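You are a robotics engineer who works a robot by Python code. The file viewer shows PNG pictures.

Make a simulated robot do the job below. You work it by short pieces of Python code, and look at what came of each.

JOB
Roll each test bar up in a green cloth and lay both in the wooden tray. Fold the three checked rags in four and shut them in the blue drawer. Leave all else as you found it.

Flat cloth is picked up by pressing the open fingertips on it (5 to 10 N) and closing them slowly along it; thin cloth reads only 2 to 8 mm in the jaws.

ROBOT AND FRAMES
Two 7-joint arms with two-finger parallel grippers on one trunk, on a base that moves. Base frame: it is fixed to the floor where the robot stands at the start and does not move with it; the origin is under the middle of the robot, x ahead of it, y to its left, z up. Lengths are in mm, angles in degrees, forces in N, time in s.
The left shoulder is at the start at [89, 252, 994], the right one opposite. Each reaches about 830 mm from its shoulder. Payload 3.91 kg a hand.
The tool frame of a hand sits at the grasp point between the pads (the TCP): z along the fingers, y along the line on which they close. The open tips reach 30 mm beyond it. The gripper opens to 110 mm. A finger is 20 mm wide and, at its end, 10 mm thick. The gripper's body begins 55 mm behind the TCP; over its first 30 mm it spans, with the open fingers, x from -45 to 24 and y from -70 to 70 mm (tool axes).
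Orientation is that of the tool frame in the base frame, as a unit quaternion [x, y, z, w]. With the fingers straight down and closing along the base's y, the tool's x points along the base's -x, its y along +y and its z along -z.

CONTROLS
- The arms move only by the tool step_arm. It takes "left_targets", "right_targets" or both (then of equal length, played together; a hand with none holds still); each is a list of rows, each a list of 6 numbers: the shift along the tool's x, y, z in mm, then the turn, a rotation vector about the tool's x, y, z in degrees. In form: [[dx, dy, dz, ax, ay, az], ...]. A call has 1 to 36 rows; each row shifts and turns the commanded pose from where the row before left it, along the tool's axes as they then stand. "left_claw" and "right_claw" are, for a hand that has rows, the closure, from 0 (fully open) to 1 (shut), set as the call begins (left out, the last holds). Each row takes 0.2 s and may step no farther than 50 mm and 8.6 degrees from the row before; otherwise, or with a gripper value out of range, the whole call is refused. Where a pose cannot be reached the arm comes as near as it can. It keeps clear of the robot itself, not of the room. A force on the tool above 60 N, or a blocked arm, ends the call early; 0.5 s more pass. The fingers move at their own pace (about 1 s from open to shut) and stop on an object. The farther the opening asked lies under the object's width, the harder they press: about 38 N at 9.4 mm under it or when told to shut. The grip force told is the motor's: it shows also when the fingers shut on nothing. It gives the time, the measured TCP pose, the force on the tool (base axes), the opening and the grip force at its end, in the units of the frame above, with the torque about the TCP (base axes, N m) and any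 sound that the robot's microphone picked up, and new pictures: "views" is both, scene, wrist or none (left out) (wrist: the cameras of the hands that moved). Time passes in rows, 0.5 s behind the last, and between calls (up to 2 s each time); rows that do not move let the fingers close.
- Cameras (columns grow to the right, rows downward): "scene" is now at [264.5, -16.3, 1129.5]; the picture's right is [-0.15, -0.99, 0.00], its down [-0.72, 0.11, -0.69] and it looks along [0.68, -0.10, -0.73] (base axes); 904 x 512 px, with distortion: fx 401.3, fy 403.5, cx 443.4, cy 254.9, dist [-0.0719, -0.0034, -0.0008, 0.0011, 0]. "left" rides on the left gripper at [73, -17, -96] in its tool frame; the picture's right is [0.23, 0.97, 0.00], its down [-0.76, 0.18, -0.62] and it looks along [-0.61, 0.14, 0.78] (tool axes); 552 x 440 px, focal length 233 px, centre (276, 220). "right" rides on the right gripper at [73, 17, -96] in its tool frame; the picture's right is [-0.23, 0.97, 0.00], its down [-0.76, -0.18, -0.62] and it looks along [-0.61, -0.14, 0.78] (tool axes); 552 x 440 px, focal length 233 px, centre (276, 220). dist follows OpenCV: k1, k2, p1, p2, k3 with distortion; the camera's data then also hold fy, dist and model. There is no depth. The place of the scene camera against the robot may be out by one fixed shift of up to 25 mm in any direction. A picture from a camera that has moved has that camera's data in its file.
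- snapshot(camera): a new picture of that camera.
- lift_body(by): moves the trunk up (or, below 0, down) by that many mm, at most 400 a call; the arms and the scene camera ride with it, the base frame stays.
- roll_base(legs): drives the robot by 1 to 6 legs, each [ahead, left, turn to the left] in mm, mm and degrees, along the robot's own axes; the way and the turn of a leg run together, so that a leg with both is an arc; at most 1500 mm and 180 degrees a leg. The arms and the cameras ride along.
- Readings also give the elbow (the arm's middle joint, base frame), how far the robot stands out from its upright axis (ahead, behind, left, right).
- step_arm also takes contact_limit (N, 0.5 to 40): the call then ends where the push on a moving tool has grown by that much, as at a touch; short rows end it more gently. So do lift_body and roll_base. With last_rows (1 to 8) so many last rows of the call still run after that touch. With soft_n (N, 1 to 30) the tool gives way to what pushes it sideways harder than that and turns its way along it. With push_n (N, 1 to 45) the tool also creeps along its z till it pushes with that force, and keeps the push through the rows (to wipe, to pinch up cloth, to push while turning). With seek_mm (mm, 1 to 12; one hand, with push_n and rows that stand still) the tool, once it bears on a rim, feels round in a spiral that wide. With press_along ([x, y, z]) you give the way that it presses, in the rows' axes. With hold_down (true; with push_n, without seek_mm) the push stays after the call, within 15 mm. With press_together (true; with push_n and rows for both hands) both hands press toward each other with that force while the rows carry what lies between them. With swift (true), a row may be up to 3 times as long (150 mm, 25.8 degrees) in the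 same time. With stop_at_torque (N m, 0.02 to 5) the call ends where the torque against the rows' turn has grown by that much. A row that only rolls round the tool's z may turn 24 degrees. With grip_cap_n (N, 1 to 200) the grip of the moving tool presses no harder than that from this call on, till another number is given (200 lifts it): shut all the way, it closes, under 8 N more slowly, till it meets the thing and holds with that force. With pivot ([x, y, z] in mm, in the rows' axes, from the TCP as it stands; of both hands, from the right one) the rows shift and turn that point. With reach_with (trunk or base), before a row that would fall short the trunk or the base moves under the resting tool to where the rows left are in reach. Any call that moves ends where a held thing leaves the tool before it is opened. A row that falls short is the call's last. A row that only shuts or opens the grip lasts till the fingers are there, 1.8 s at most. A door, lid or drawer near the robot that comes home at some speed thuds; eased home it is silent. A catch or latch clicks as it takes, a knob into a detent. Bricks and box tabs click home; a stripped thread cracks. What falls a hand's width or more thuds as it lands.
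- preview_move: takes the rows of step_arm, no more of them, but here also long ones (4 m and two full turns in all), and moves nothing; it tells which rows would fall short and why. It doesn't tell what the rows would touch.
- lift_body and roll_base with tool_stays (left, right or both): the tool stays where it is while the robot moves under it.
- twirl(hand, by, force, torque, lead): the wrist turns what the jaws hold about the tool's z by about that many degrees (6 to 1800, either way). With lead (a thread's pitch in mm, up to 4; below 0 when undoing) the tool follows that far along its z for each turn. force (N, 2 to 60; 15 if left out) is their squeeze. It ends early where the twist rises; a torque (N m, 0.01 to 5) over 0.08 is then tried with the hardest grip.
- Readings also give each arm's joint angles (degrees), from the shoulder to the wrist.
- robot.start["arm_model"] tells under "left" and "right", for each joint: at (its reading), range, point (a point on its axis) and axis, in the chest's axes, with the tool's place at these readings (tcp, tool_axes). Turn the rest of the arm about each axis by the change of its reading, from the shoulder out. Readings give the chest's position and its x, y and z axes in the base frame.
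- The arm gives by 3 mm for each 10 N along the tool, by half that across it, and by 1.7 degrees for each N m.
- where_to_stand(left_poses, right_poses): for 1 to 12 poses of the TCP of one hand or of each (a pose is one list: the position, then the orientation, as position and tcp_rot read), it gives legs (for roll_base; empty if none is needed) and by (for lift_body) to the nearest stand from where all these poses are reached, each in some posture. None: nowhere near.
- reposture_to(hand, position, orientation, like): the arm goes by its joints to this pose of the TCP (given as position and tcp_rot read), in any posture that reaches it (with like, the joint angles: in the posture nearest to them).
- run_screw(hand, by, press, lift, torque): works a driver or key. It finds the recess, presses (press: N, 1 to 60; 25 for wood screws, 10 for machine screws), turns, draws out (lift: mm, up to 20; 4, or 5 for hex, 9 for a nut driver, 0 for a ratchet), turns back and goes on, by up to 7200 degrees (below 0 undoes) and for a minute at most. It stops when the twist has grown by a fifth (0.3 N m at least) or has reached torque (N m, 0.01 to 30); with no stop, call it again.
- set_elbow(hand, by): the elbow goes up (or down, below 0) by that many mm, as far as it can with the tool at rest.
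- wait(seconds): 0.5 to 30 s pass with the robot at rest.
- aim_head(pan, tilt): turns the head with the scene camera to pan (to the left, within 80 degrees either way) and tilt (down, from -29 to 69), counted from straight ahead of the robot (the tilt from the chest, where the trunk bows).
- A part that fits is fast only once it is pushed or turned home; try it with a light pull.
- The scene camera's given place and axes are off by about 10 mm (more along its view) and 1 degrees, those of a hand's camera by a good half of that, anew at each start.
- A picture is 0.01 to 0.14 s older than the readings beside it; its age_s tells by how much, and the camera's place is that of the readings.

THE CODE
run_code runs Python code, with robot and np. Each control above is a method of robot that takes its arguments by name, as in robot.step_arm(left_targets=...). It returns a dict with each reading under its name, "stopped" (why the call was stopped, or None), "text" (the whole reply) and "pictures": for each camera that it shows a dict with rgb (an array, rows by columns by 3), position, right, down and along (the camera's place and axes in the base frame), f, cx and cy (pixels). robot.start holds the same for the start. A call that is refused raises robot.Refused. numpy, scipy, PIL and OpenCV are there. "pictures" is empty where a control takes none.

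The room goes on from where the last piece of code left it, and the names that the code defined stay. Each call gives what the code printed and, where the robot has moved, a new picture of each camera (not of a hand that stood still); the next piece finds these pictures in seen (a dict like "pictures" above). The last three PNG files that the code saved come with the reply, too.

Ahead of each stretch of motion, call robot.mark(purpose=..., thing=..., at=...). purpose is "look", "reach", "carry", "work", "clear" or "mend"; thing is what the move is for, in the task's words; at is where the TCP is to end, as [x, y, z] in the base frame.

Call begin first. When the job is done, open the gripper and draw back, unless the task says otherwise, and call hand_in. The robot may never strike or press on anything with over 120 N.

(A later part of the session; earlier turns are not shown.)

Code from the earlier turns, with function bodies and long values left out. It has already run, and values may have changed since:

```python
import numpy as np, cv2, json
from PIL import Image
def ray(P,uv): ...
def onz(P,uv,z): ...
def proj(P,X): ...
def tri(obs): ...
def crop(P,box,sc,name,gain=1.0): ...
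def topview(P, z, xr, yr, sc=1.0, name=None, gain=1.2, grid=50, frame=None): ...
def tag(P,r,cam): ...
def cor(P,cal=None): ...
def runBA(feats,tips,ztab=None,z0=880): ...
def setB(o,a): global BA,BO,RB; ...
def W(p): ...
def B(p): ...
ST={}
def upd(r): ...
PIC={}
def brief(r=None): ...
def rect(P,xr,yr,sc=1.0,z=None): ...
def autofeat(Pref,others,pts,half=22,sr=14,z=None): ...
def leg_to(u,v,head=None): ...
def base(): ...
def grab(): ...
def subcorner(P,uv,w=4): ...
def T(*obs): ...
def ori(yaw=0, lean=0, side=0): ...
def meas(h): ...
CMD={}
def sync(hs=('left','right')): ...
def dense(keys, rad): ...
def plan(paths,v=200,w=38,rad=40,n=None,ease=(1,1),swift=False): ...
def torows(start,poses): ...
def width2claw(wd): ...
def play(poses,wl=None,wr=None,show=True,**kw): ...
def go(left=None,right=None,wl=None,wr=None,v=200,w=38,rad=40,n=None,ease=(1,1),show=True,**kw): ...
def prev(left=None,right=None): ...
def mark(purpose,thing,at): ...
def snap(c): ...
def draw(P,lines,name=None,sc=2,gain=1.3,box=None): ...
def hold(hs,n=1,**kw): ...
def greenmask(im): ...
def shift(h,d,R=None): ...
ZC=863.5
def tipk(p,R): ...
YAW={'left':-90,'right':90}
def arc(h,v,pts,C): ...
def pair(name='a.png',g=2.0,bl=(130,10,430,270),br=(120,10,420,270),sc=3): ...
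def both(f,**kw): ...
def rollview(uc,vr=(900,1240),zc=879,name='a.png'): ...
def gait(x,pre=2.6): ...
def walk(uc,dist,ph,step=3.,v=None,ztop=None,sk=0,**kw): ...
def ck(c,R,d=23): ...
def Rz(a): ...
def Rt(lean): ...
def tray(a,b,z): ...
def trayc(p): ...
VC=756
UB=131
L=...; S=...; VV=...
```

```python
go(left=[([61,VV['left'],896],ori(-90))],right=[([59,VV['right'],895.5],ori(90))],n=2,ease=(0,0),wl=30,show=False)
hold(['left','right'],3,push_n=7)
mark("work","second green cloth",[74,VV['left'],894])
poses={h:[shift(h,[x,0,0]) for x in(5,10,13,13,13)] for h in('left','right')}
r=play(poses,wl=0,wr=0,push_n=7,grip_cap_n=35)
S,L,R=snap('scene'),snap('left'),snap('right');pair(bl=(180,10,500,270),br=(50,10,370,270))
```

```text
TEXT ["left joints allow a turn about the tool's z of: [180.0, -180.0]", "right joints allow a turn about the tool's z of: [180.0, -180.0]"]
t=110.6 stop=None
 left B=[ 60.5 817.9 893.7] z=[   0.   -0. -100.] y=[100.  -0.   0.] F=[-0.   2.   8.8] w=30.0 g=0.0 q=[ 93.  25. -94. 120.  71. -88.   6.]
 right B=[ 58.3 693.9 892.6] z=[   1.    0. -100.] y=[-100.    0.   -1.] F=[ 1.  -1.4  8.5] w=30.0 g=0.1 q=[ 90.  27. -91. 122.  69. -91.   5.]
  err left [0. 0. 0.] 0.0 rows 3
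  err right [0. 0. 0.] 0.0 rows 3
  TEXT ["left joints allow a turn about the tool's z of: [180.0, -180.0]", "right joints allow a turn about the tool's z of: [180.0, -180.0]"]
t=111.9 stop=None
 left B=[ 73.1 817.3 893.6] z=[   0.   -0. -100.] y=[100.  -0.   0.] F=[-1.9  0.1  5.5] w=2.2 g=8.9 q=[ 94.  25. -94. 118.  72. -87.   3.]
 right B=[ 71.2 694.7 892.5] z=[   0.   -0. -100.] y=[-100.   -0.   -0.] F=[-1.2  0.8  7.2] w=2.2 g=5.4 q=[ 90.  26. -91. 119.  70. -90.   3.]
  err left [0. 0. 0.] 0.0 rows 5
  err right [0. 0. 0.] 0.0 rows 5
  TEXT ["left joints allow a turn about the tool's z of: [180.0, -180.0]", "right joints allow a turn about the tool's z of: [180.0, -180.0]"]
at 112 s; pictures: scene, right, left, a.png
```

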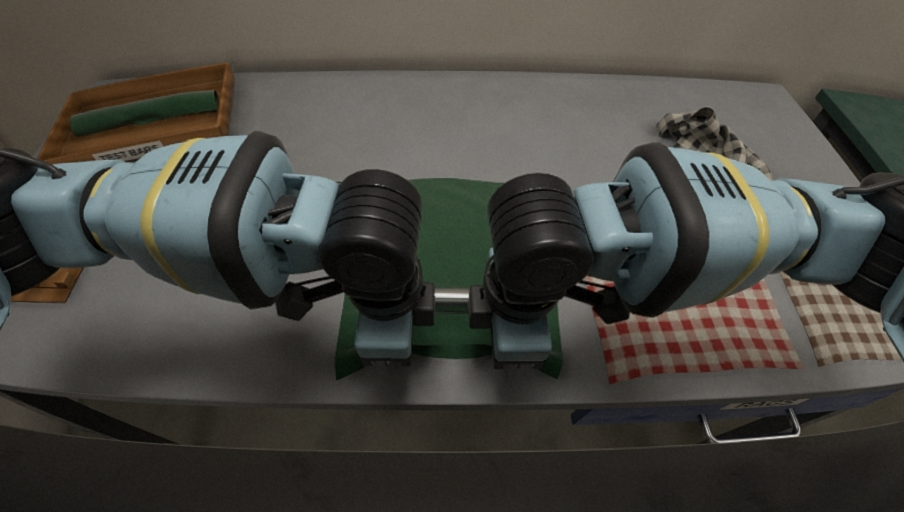

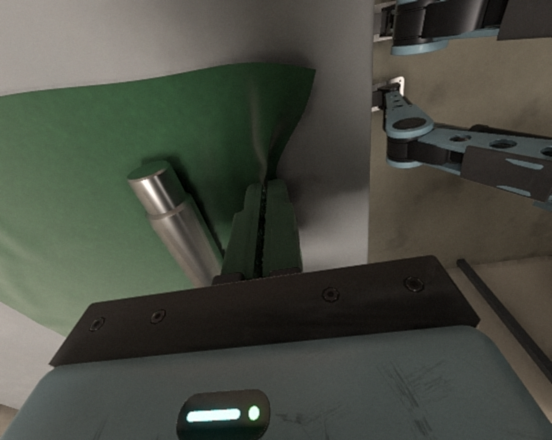

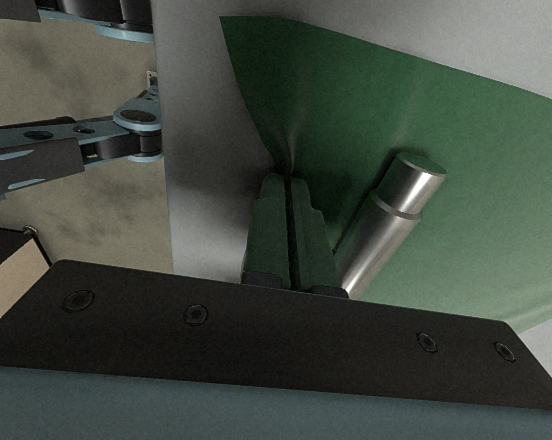

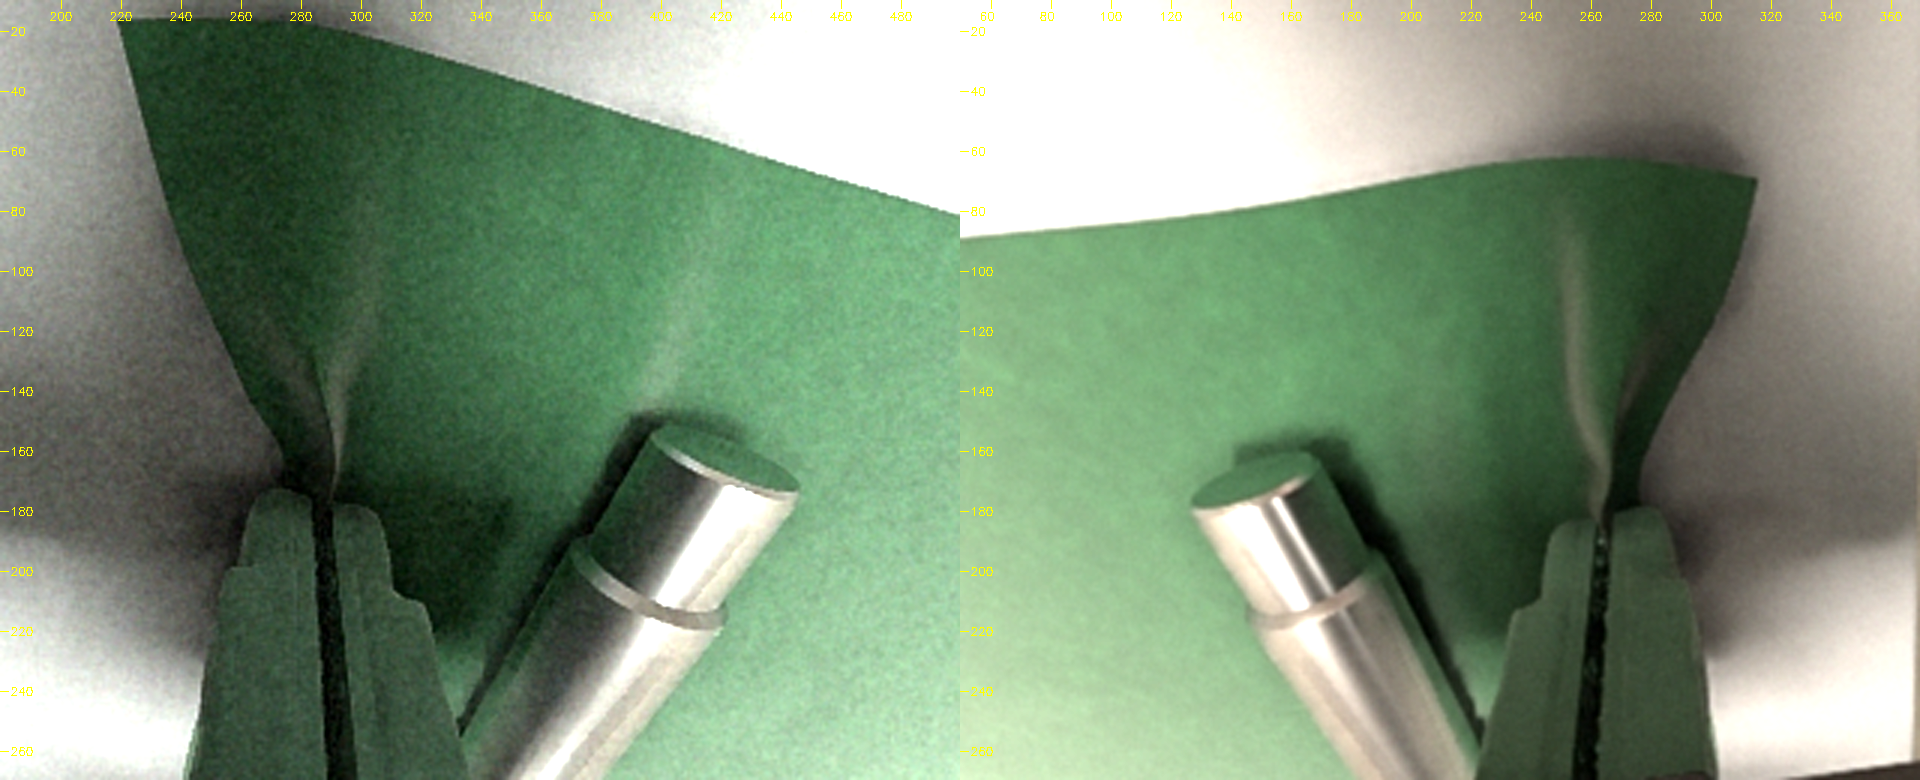

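```python
C=(131,879)
pts=[(-53,2,0),(-41,20,6),(-27,29,12),(-13,32,18),(1,28,24),(11,22,30)]
mark("work","second green cloth",[157,VV['left'],927])
CMD['left']=(CMD['left'][0]-[0,0,2],ori(-90));CMD['right']=(CMD['right'][0]-[0,0,2],ori(90))
go(left=arc('left',VV['left'],pts,C),right=arc('right',VV['right'],pts,C),v=70,w=25,rad=10)
S,L,R=snap('scene'),snap('left'),snap('right');pair();crop(S,(320,200,590,340),5,'b.png',2.2)
```

```text
t=114.4 stop=None
 left B=[158.1 818.3 927.3] z=[-50.  -0. -87.] y=[ 87.  -0. -50.] F=[0.4 0.1 0. ] w=2.2 g=9.0 q=[  95.   16.  -85.   78.  102. -102.  -26.]
 right B=[157.1 693.  926.4] z=[-50.  -0. -87.] y=[-87.  -0.  50.] F=[-0.4  1.3  0.5] w=2.2 g=5.6 q=[  92.   17.  -82.   79.  100. -104.  -26.]
  err left [1.1 0.3 0.3] 0.3 rows 10
  err right [ 0.1 -1.  -0.6] 0.2 rows 10
  TEXT ["left joints allow a turn about the tool's z of: [140.0, -220.0]", "right joints allow a turn about the tool's z of: [200.0, -140.0]"]
at 114 s; pictures: scene, right, left, a.png, b.png
```

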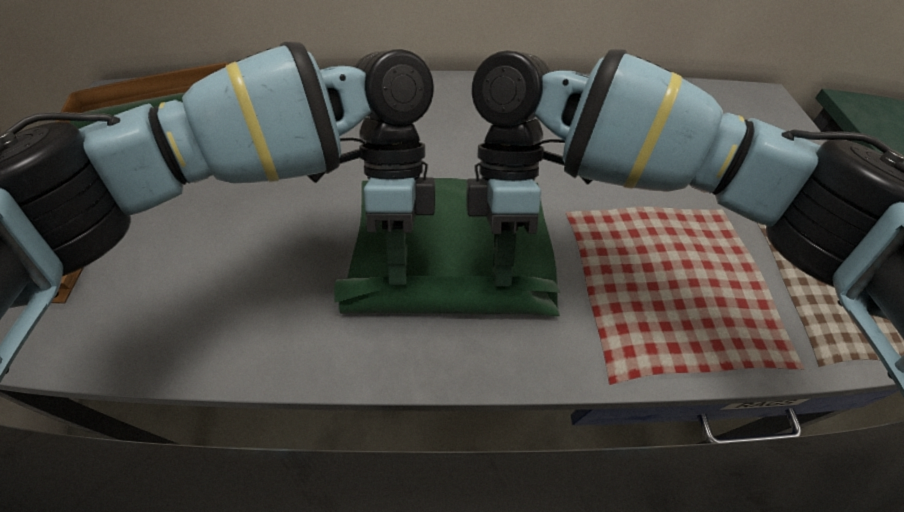

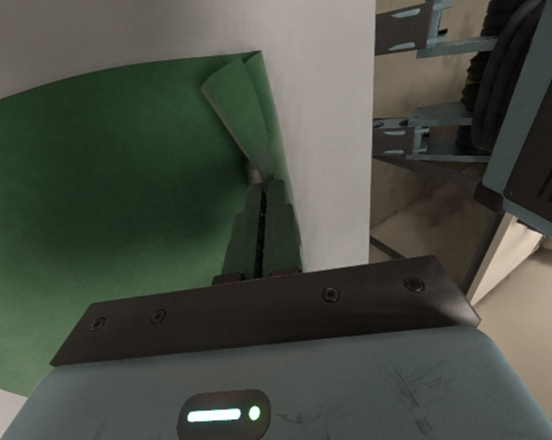

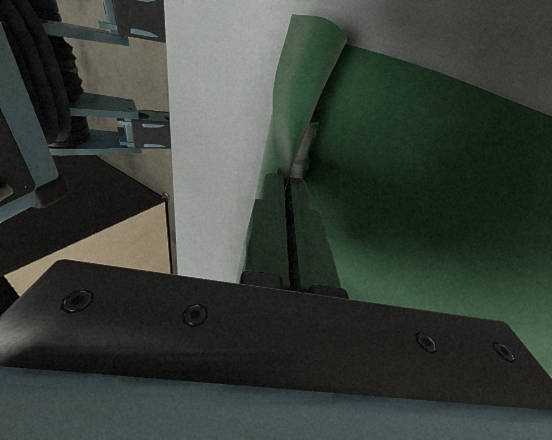

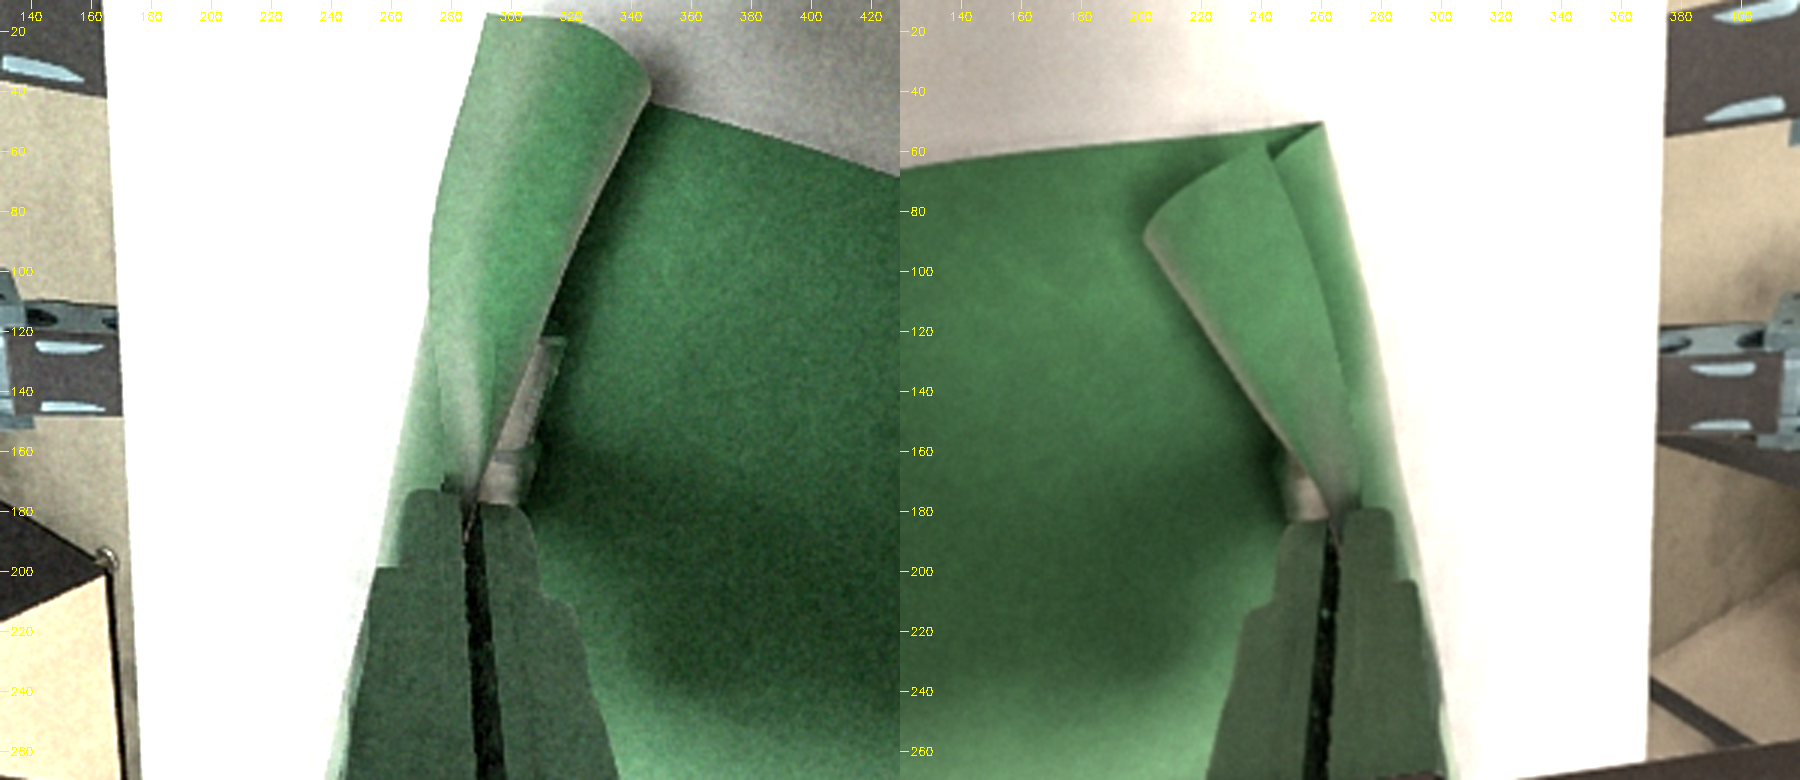

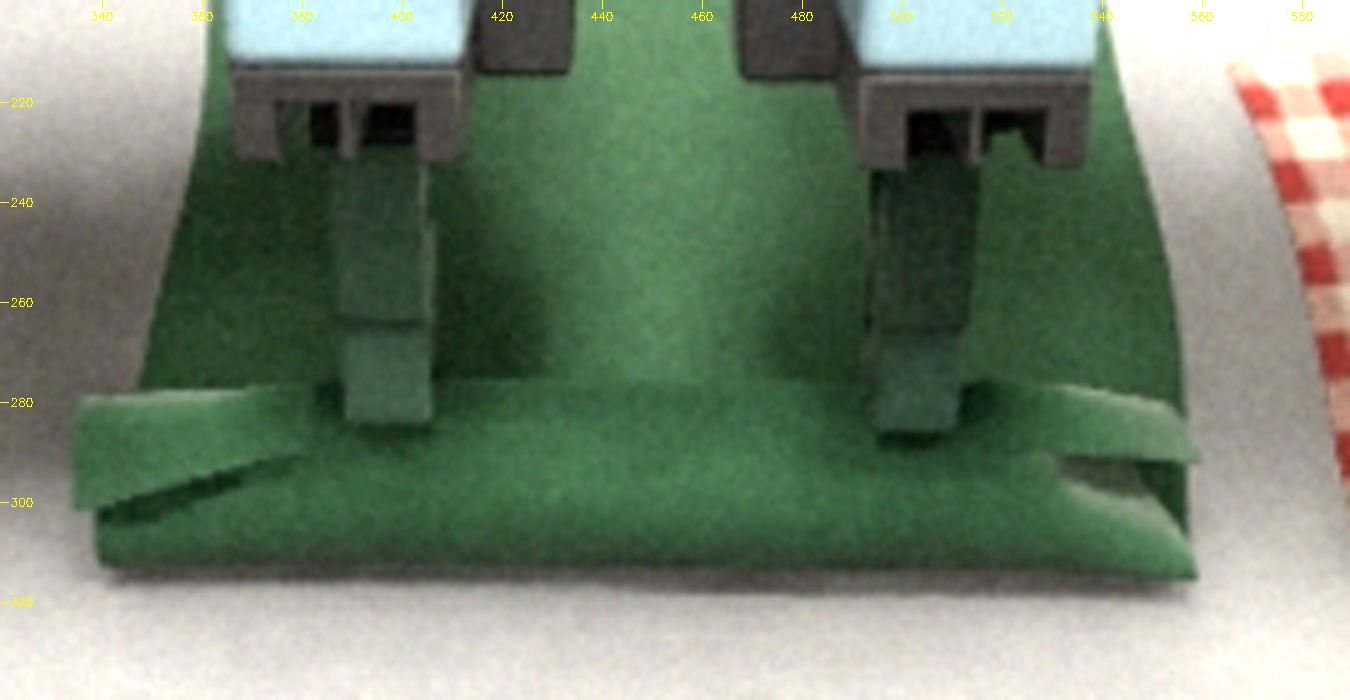

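```python
pts=[(27,19,30)]
go(left=arc('left',VV['left'],pts,C),right=arc('right',VV['right'],pts,C),v=22,show=False)
hold(['left','right'],1,wl=26,wr=26,show=False)
mark("work","roll the test bar up in the green cloth",[120,VV['left'],936])
pts=[(47,13,24),(50,34,18),(20,42,8),(-8,30,0)]
go(left=arc('left',VV['left'],pts,C),right=arc('right',VV['right'],pts,C),v=80,w=35,rad=10)
S,L,R=snap('scene'),snap('left'),snap('right');pair(bl=(180,10,500,270),br=(50,10,370,270));rollview(140,(590,930),name='b.png')
```

```text
TEXT ["left joints allow a turn about the tool's z of: [140.0, -220.0]", "right joints allow a turn about the tool's z of: [200.0, -140.0]"]
  TEXT ["left joints allow a turn about the tool's z of: [140.0, -220.0]", "right joints allow a turn about the tool's z of: [200.0, -140.0]"]
t=119.1 stop=None
 left B=[123.6 818.6 939.3] z=[   0.   -0. -100.] y=[100.   0.   0.] F=[-0.3  0.9 -0.1] w=26.3 g=0.1 q=[ 99.  25. -90. 111.  79. -89.  -4.]
 right B=[124.  693.4 938.7] z=[  -0.   -0. -100.] y=[-100.    0.    0.] F=[-0.2 -0.1  0.2] w=26.3 g=0.0 q=[ 96.  26. -86. 112.  77. -93.  -5.]
  err left [0.6 0.6 0.3] 0.2 rows 9
  err right [ 1.  -0.6 -0.3] 0.1 rows 9
  TEXT ["left joints allow a turn about the tool's z of: [170.0, -180.0]", "right joints allow a turn about the tool's z of: [180.0, -170.0]"]
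at 119 s; pictures: scene, right, left, a.png, b.png
```

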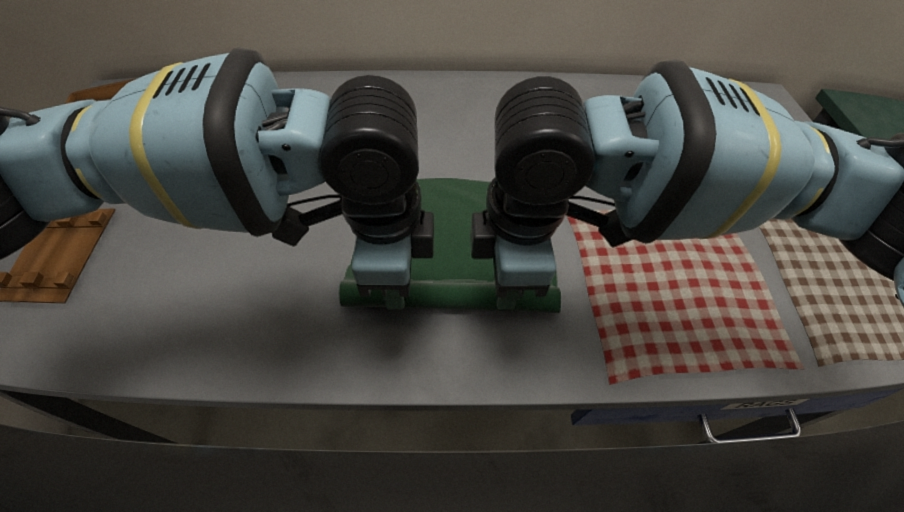

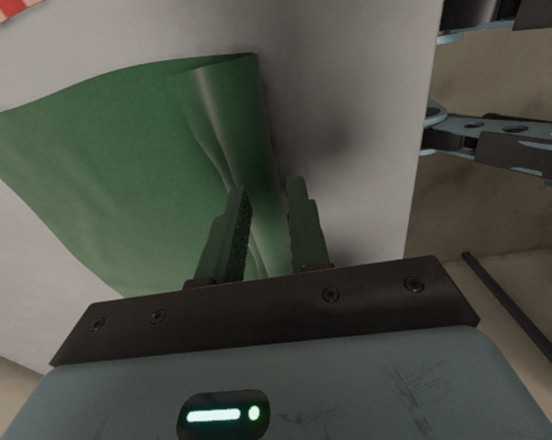

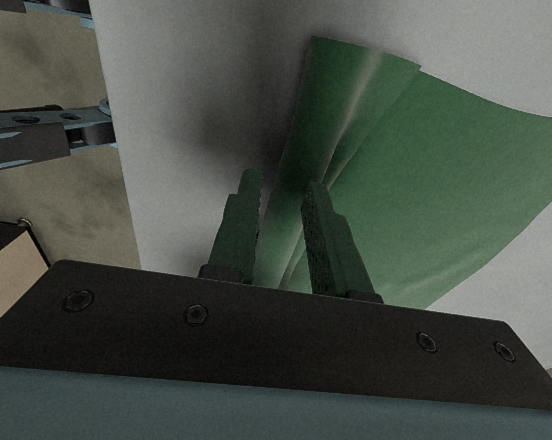

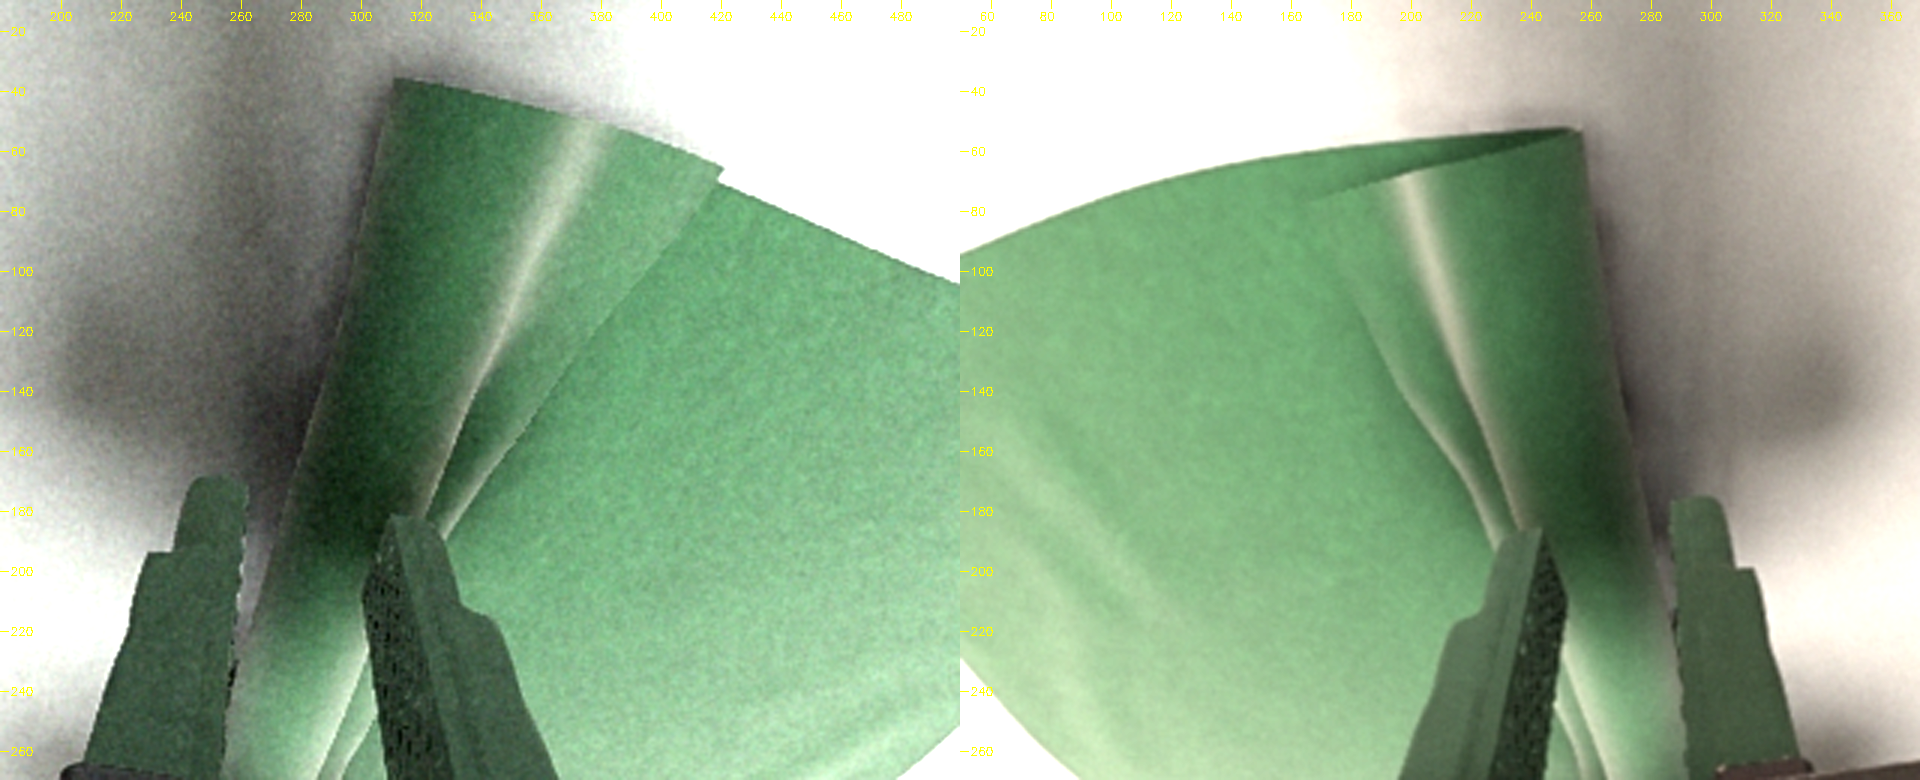

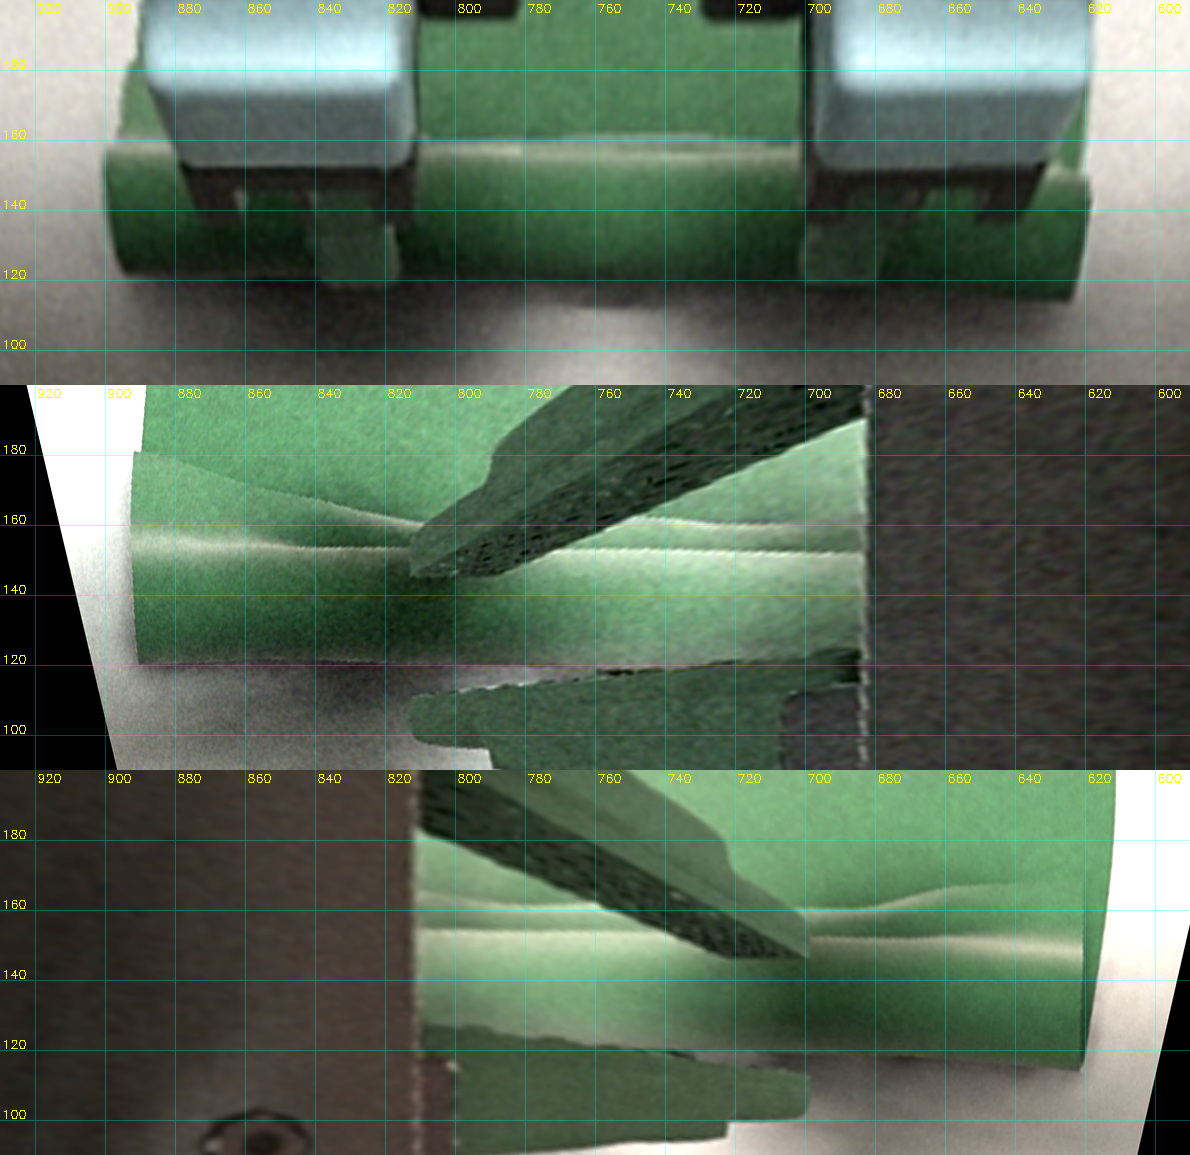

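```python
ZTOP={'left':924.0,'right':922.9};uc=136.
mark("work","roll the test bar up in the green cloth",[176,VV['left'],923])
both(lambda h:[([uc-13,VV[h],ZTOP[h]+4],ori(YAW[h]))],wl=12,wr=12,v=50,grip_cap_n=200,show=False)
both(lambda h:[([uc-13,VV[h],ZTOP[h]-2.6],ori(YAW[h])),([uc+26+13,VV[h],ZTOP[h]-2.6],ori(YAW[h]))],v=35,rad=1.5)
uc+=26
S,L,R=snap('scene'),snap('left'),snap('right');pair(bl=(180,10,500,270),br=(50,10,370,270));rollview(uc,(590,930),name='b.png')
```

```text
TEXT ["left joints allow a turn about the tool's z of: [170.0, -180.0]", "right joints allow a turn about the tool's z of: [180.0, -170.0]"]
t=122.4 stop=None
 left B=[175.  817.9 924. ] z=[  -0.   -0. -100.] y=[100.   0.  -0.] F=[-1.5 -0.3  5. ] w=12.2 g=0.4 q=[ 98.  22. -90.  99.  79. -87. -13.]
 right B=[175.1 693.2 922.9] z=[  -0.    0. -100.] y=[-100.    0.    0.] F=[-0.5 -0.7  6.9] w=12.2 g=0.1 q=[ 96.  24. -87. 100.  77. -90. -14.]
  err left [-0.  -0.1  2.6] 0.3 rows 10
  err right [ 0.1 -0.8  2.6] 0.1 rows 10
  TEXT ["left joints allow a turn about the tool's z of: [160.0, -190.0]", "right joints allow a turn about the tool's z of: [190.0, -160.0]"]
at 122 s; pictures: scene, right, left, a.png, b.png
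```

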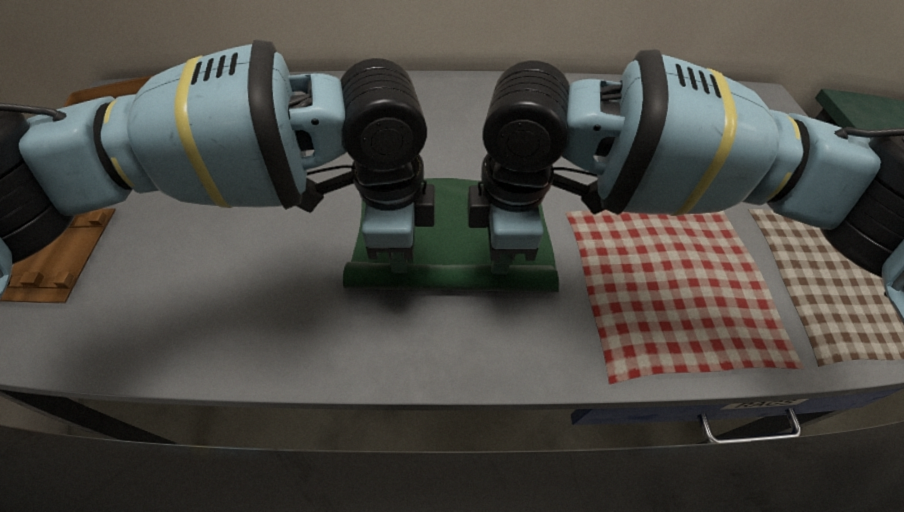

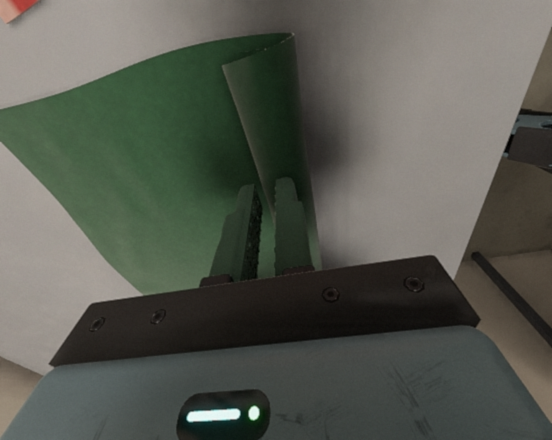

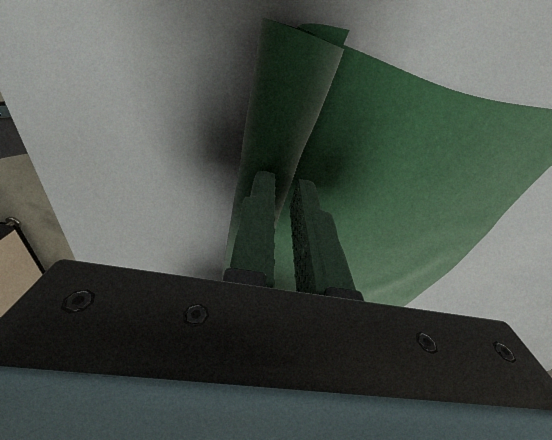

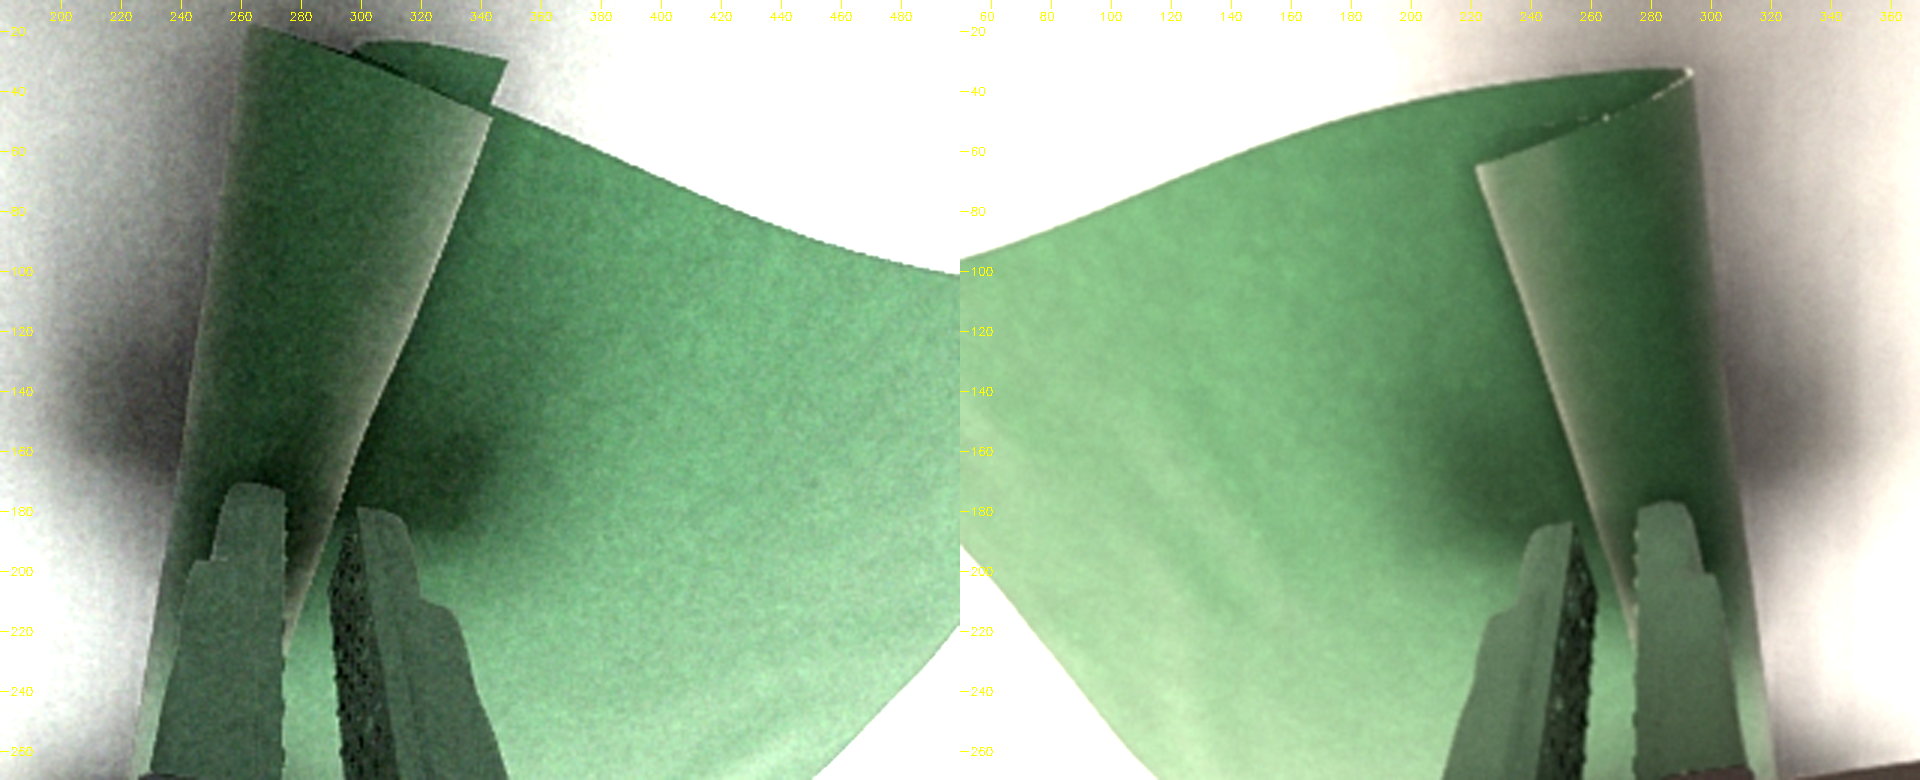

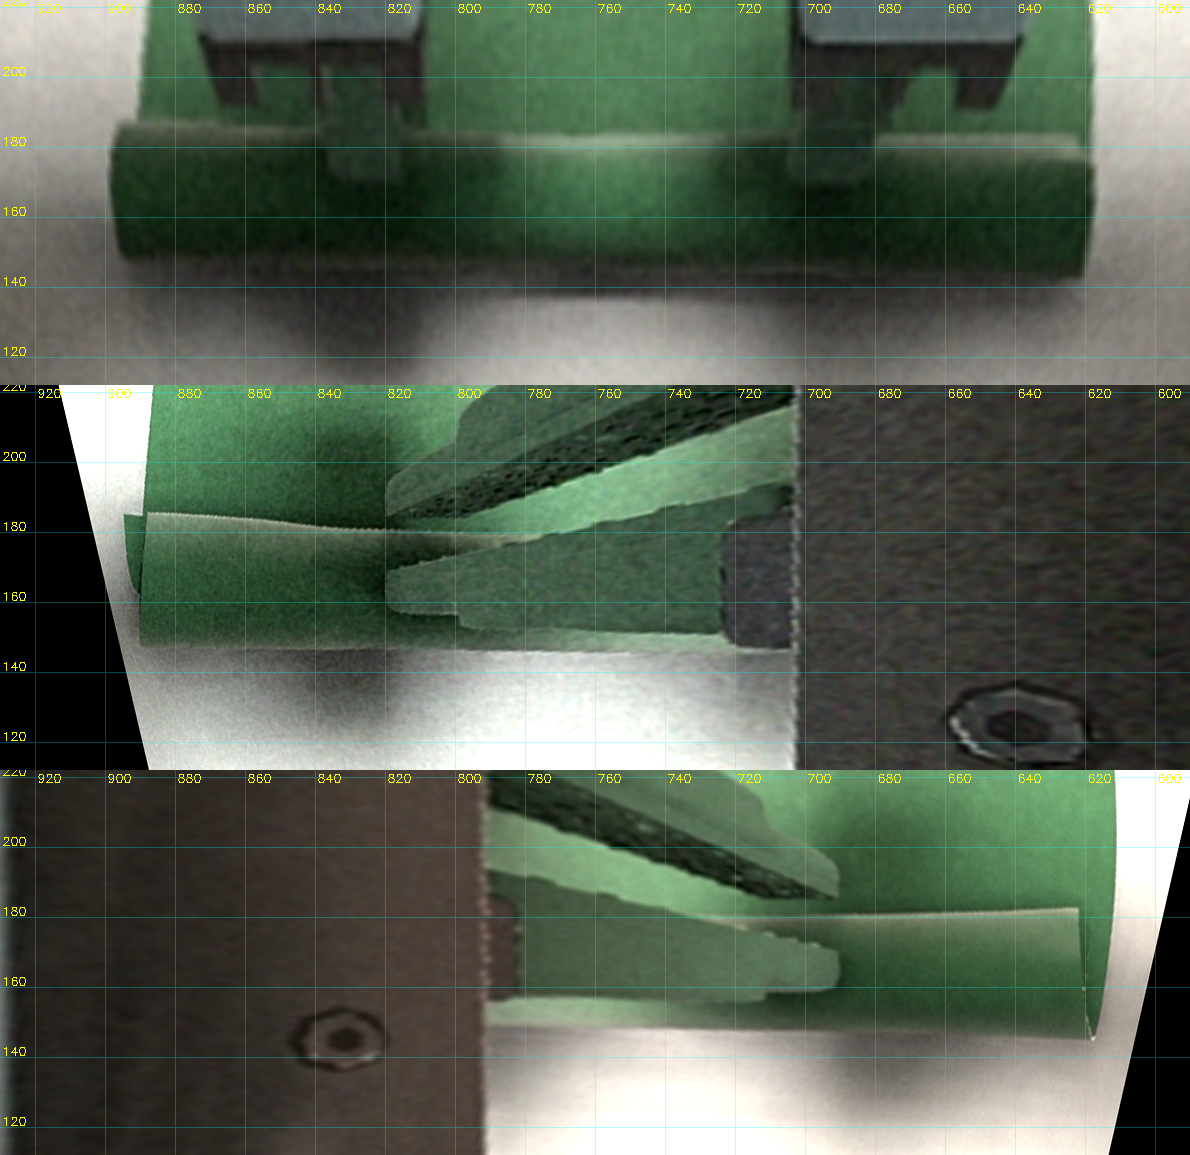

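```python
uc=163.;ph=3.
ZTOP={'left':924.4,'right':923.1}
mark("work","roll the test bar up in the green cloth",[245,VV['left'],924])
h='left'
go(left=[([176,VV[h],ZTOP[h]+9],ori(-90)),([uc-13,VV[h],ZTOP[h]+9],ori(-90)),([uc-12,VV[h],ZTOP[h]-2.6],ori(-90))],v=60,rad=5,show=False)
uc,ph=walk(uc,96,ph,sk=1)
S,L,R=snap('scene'),snap('left'),snap('right');print(uc,ph);rollview(uc,(590,930),name='b.png')
```

```text
TEXT ["left joints allow a turn about the tool's z of: [160.0, -190.0]"]
t=130.7 stop=None
 left B=[243.4 818.6 924.8] z=[   0.   -0. -100.] y=[100.   0.   0.] F=[-0.8  1.2  6.2] w=11.8 g=0.0 q=[ 99.  17. -88.  82.  80. -87. -25.]
 right B=[269.  692.8 923.6] z=[  -0.   -0. -100.] y=[-100.    0.    0.] F=[-1.1 -0.7  6.8] w=12.2 g=0.1 q=[ 98.  16. -85.  75.  78. -88. -31.]
  err left [-0.2  0.6  3. ] 0.3 rows 32
  err right [-0.6 -1.2  3.1] 0.2 rows 32
  TEXT ["left joints allow a turn about the tool's z of: [140.0, -200.0]", "right joints allow a turn about the tool's z of: [220.0, -140.0]"]
256.6 3.0
at 131 s; pictures: scene, right, left, b.png
```

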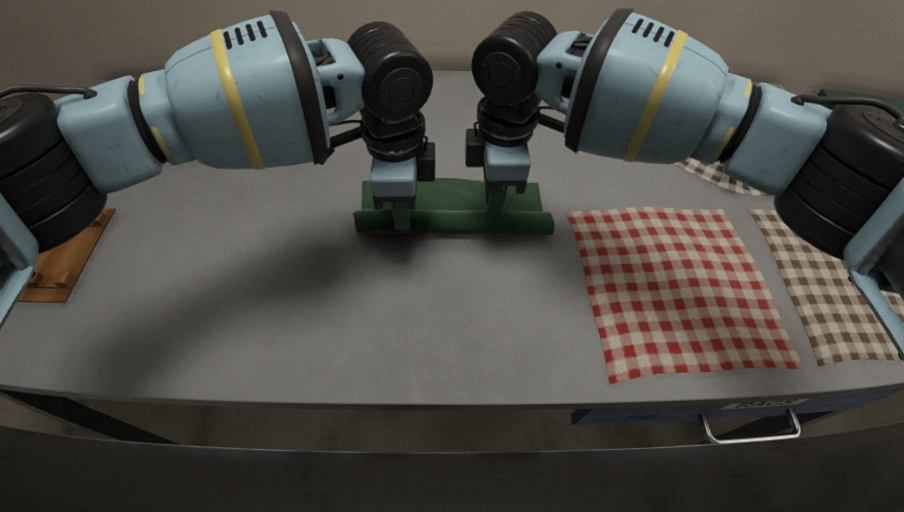

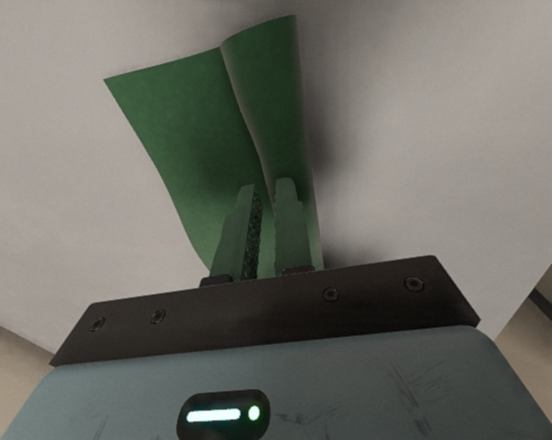

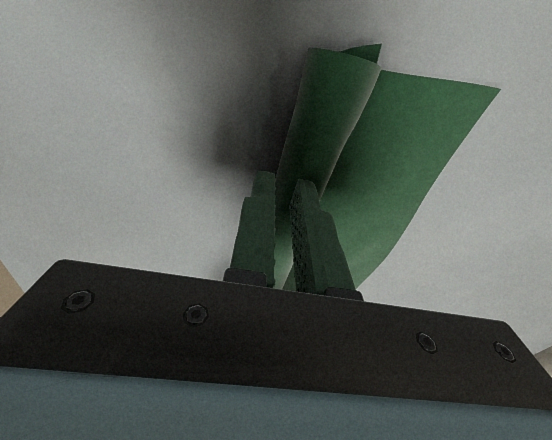

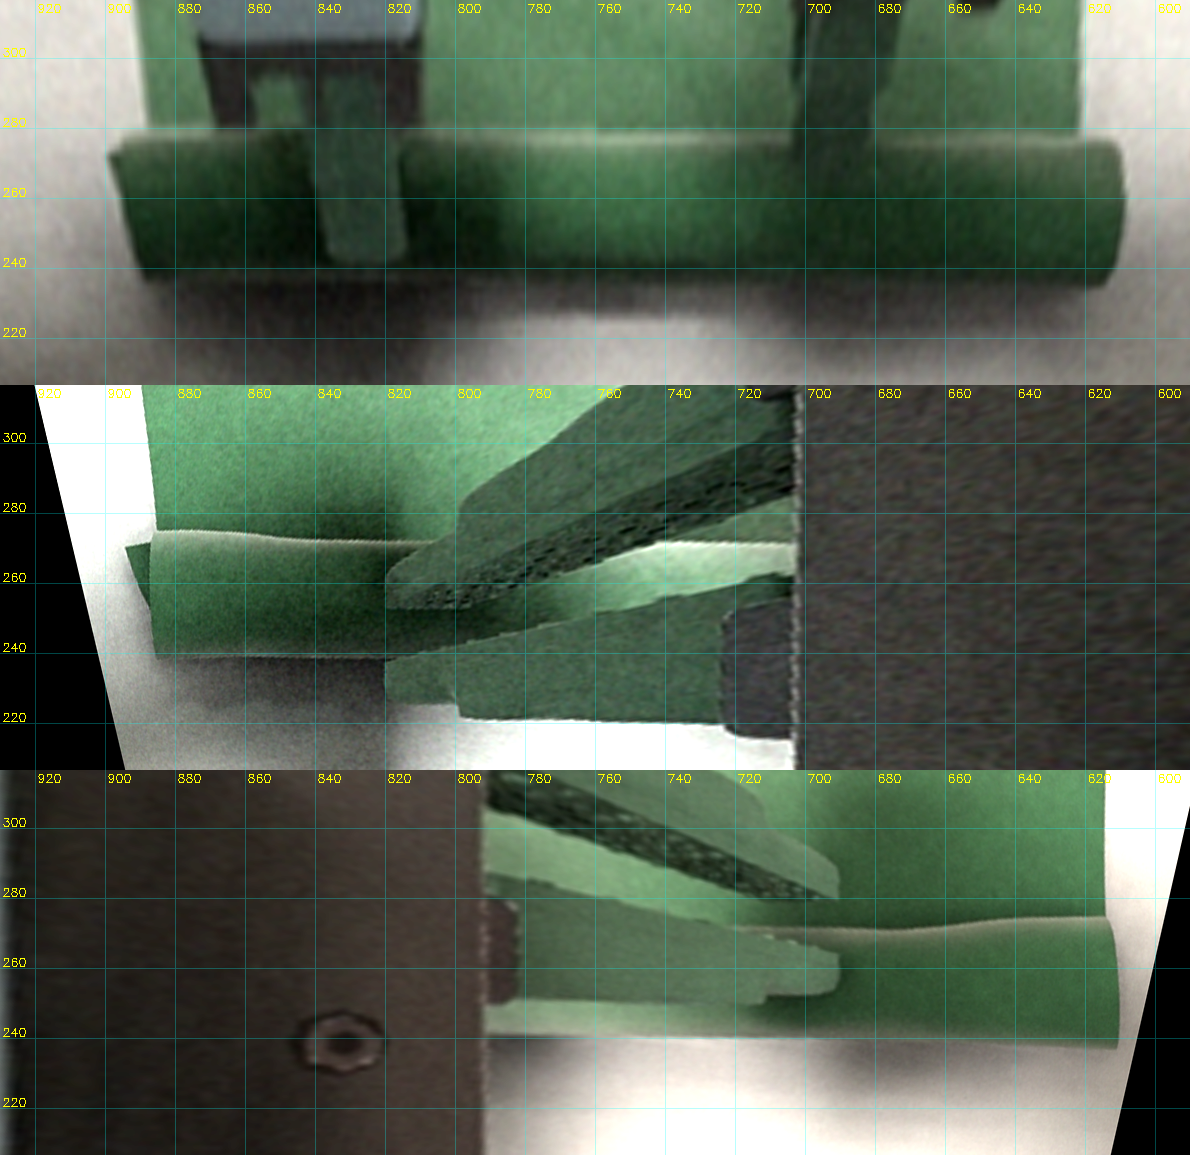

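```python
r=upd(robot.roll_base(legs=[[60,0,0]],tool_stays='both'));sync();brief();print(base())
ZTOP={'left':924.8,'right':923.6}
mark("work","roll the test bar up in the green cloth",[345,VV['left'],924])
uc,ph=walk(255.5,48,ph,sk=0)
S,L,R=snap('scene'),snap('left'),snap('right');print(uc,ph);rollview(uc,(590,930),name='b.png')
```

```text
t=132.7 stop=None
 left B=[242.5 818.3 924.6] z=[   0.   -0. -100.] y=[100.   0.   0.] F=[-0.7  1.5  4.1] w=11.8 g=0.0 q=[ 99.  22. -90.  97.  79. -87. -14.]
 right B=[268.2 693.3 923.4] z=[  -0.    0. -100.] y=[-100.    0.    0.] F=[-0.9 -1.1  6.9] w=12.2 g=0.1 q=[ 97.  21. -86.  92.  78. -89. -20.]
(array([-222.7,  757.8]), np.float64(0.09))
t=136.4 stop=None
 left B=[290.8 817.9 925.2] z=[   1.   -0. -100.] y=[100.   0.   1.] F=[-0.1  0.6  6.3] w=12.2 g=0.3 q=[ 99.  18. -88.  85.  79. -87. -23.]
 right B=[314.3 694.1 923.5] z=[  -0.   -0. -100.] y=[-100.    0.    0.] F=[-0.8 -0.8  6.2] w=12.2 g=0.0 q=[ 97.  17. -85.  79.  78. -89. -28.]
  err left [ 0.5 -0.1  3. ] 0.4 rows 16
  err right [0.  0.1 2.5] 0.2 rows 16
  TEXT ["left joints allow a turn about the tool's z of: [150.0, -200.0]", "right joints allow a turn about the tool's z of: [210.0, -140.0]"]
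302.3 3.0
at 136 s; pictures: scene, right, left, b.png
```

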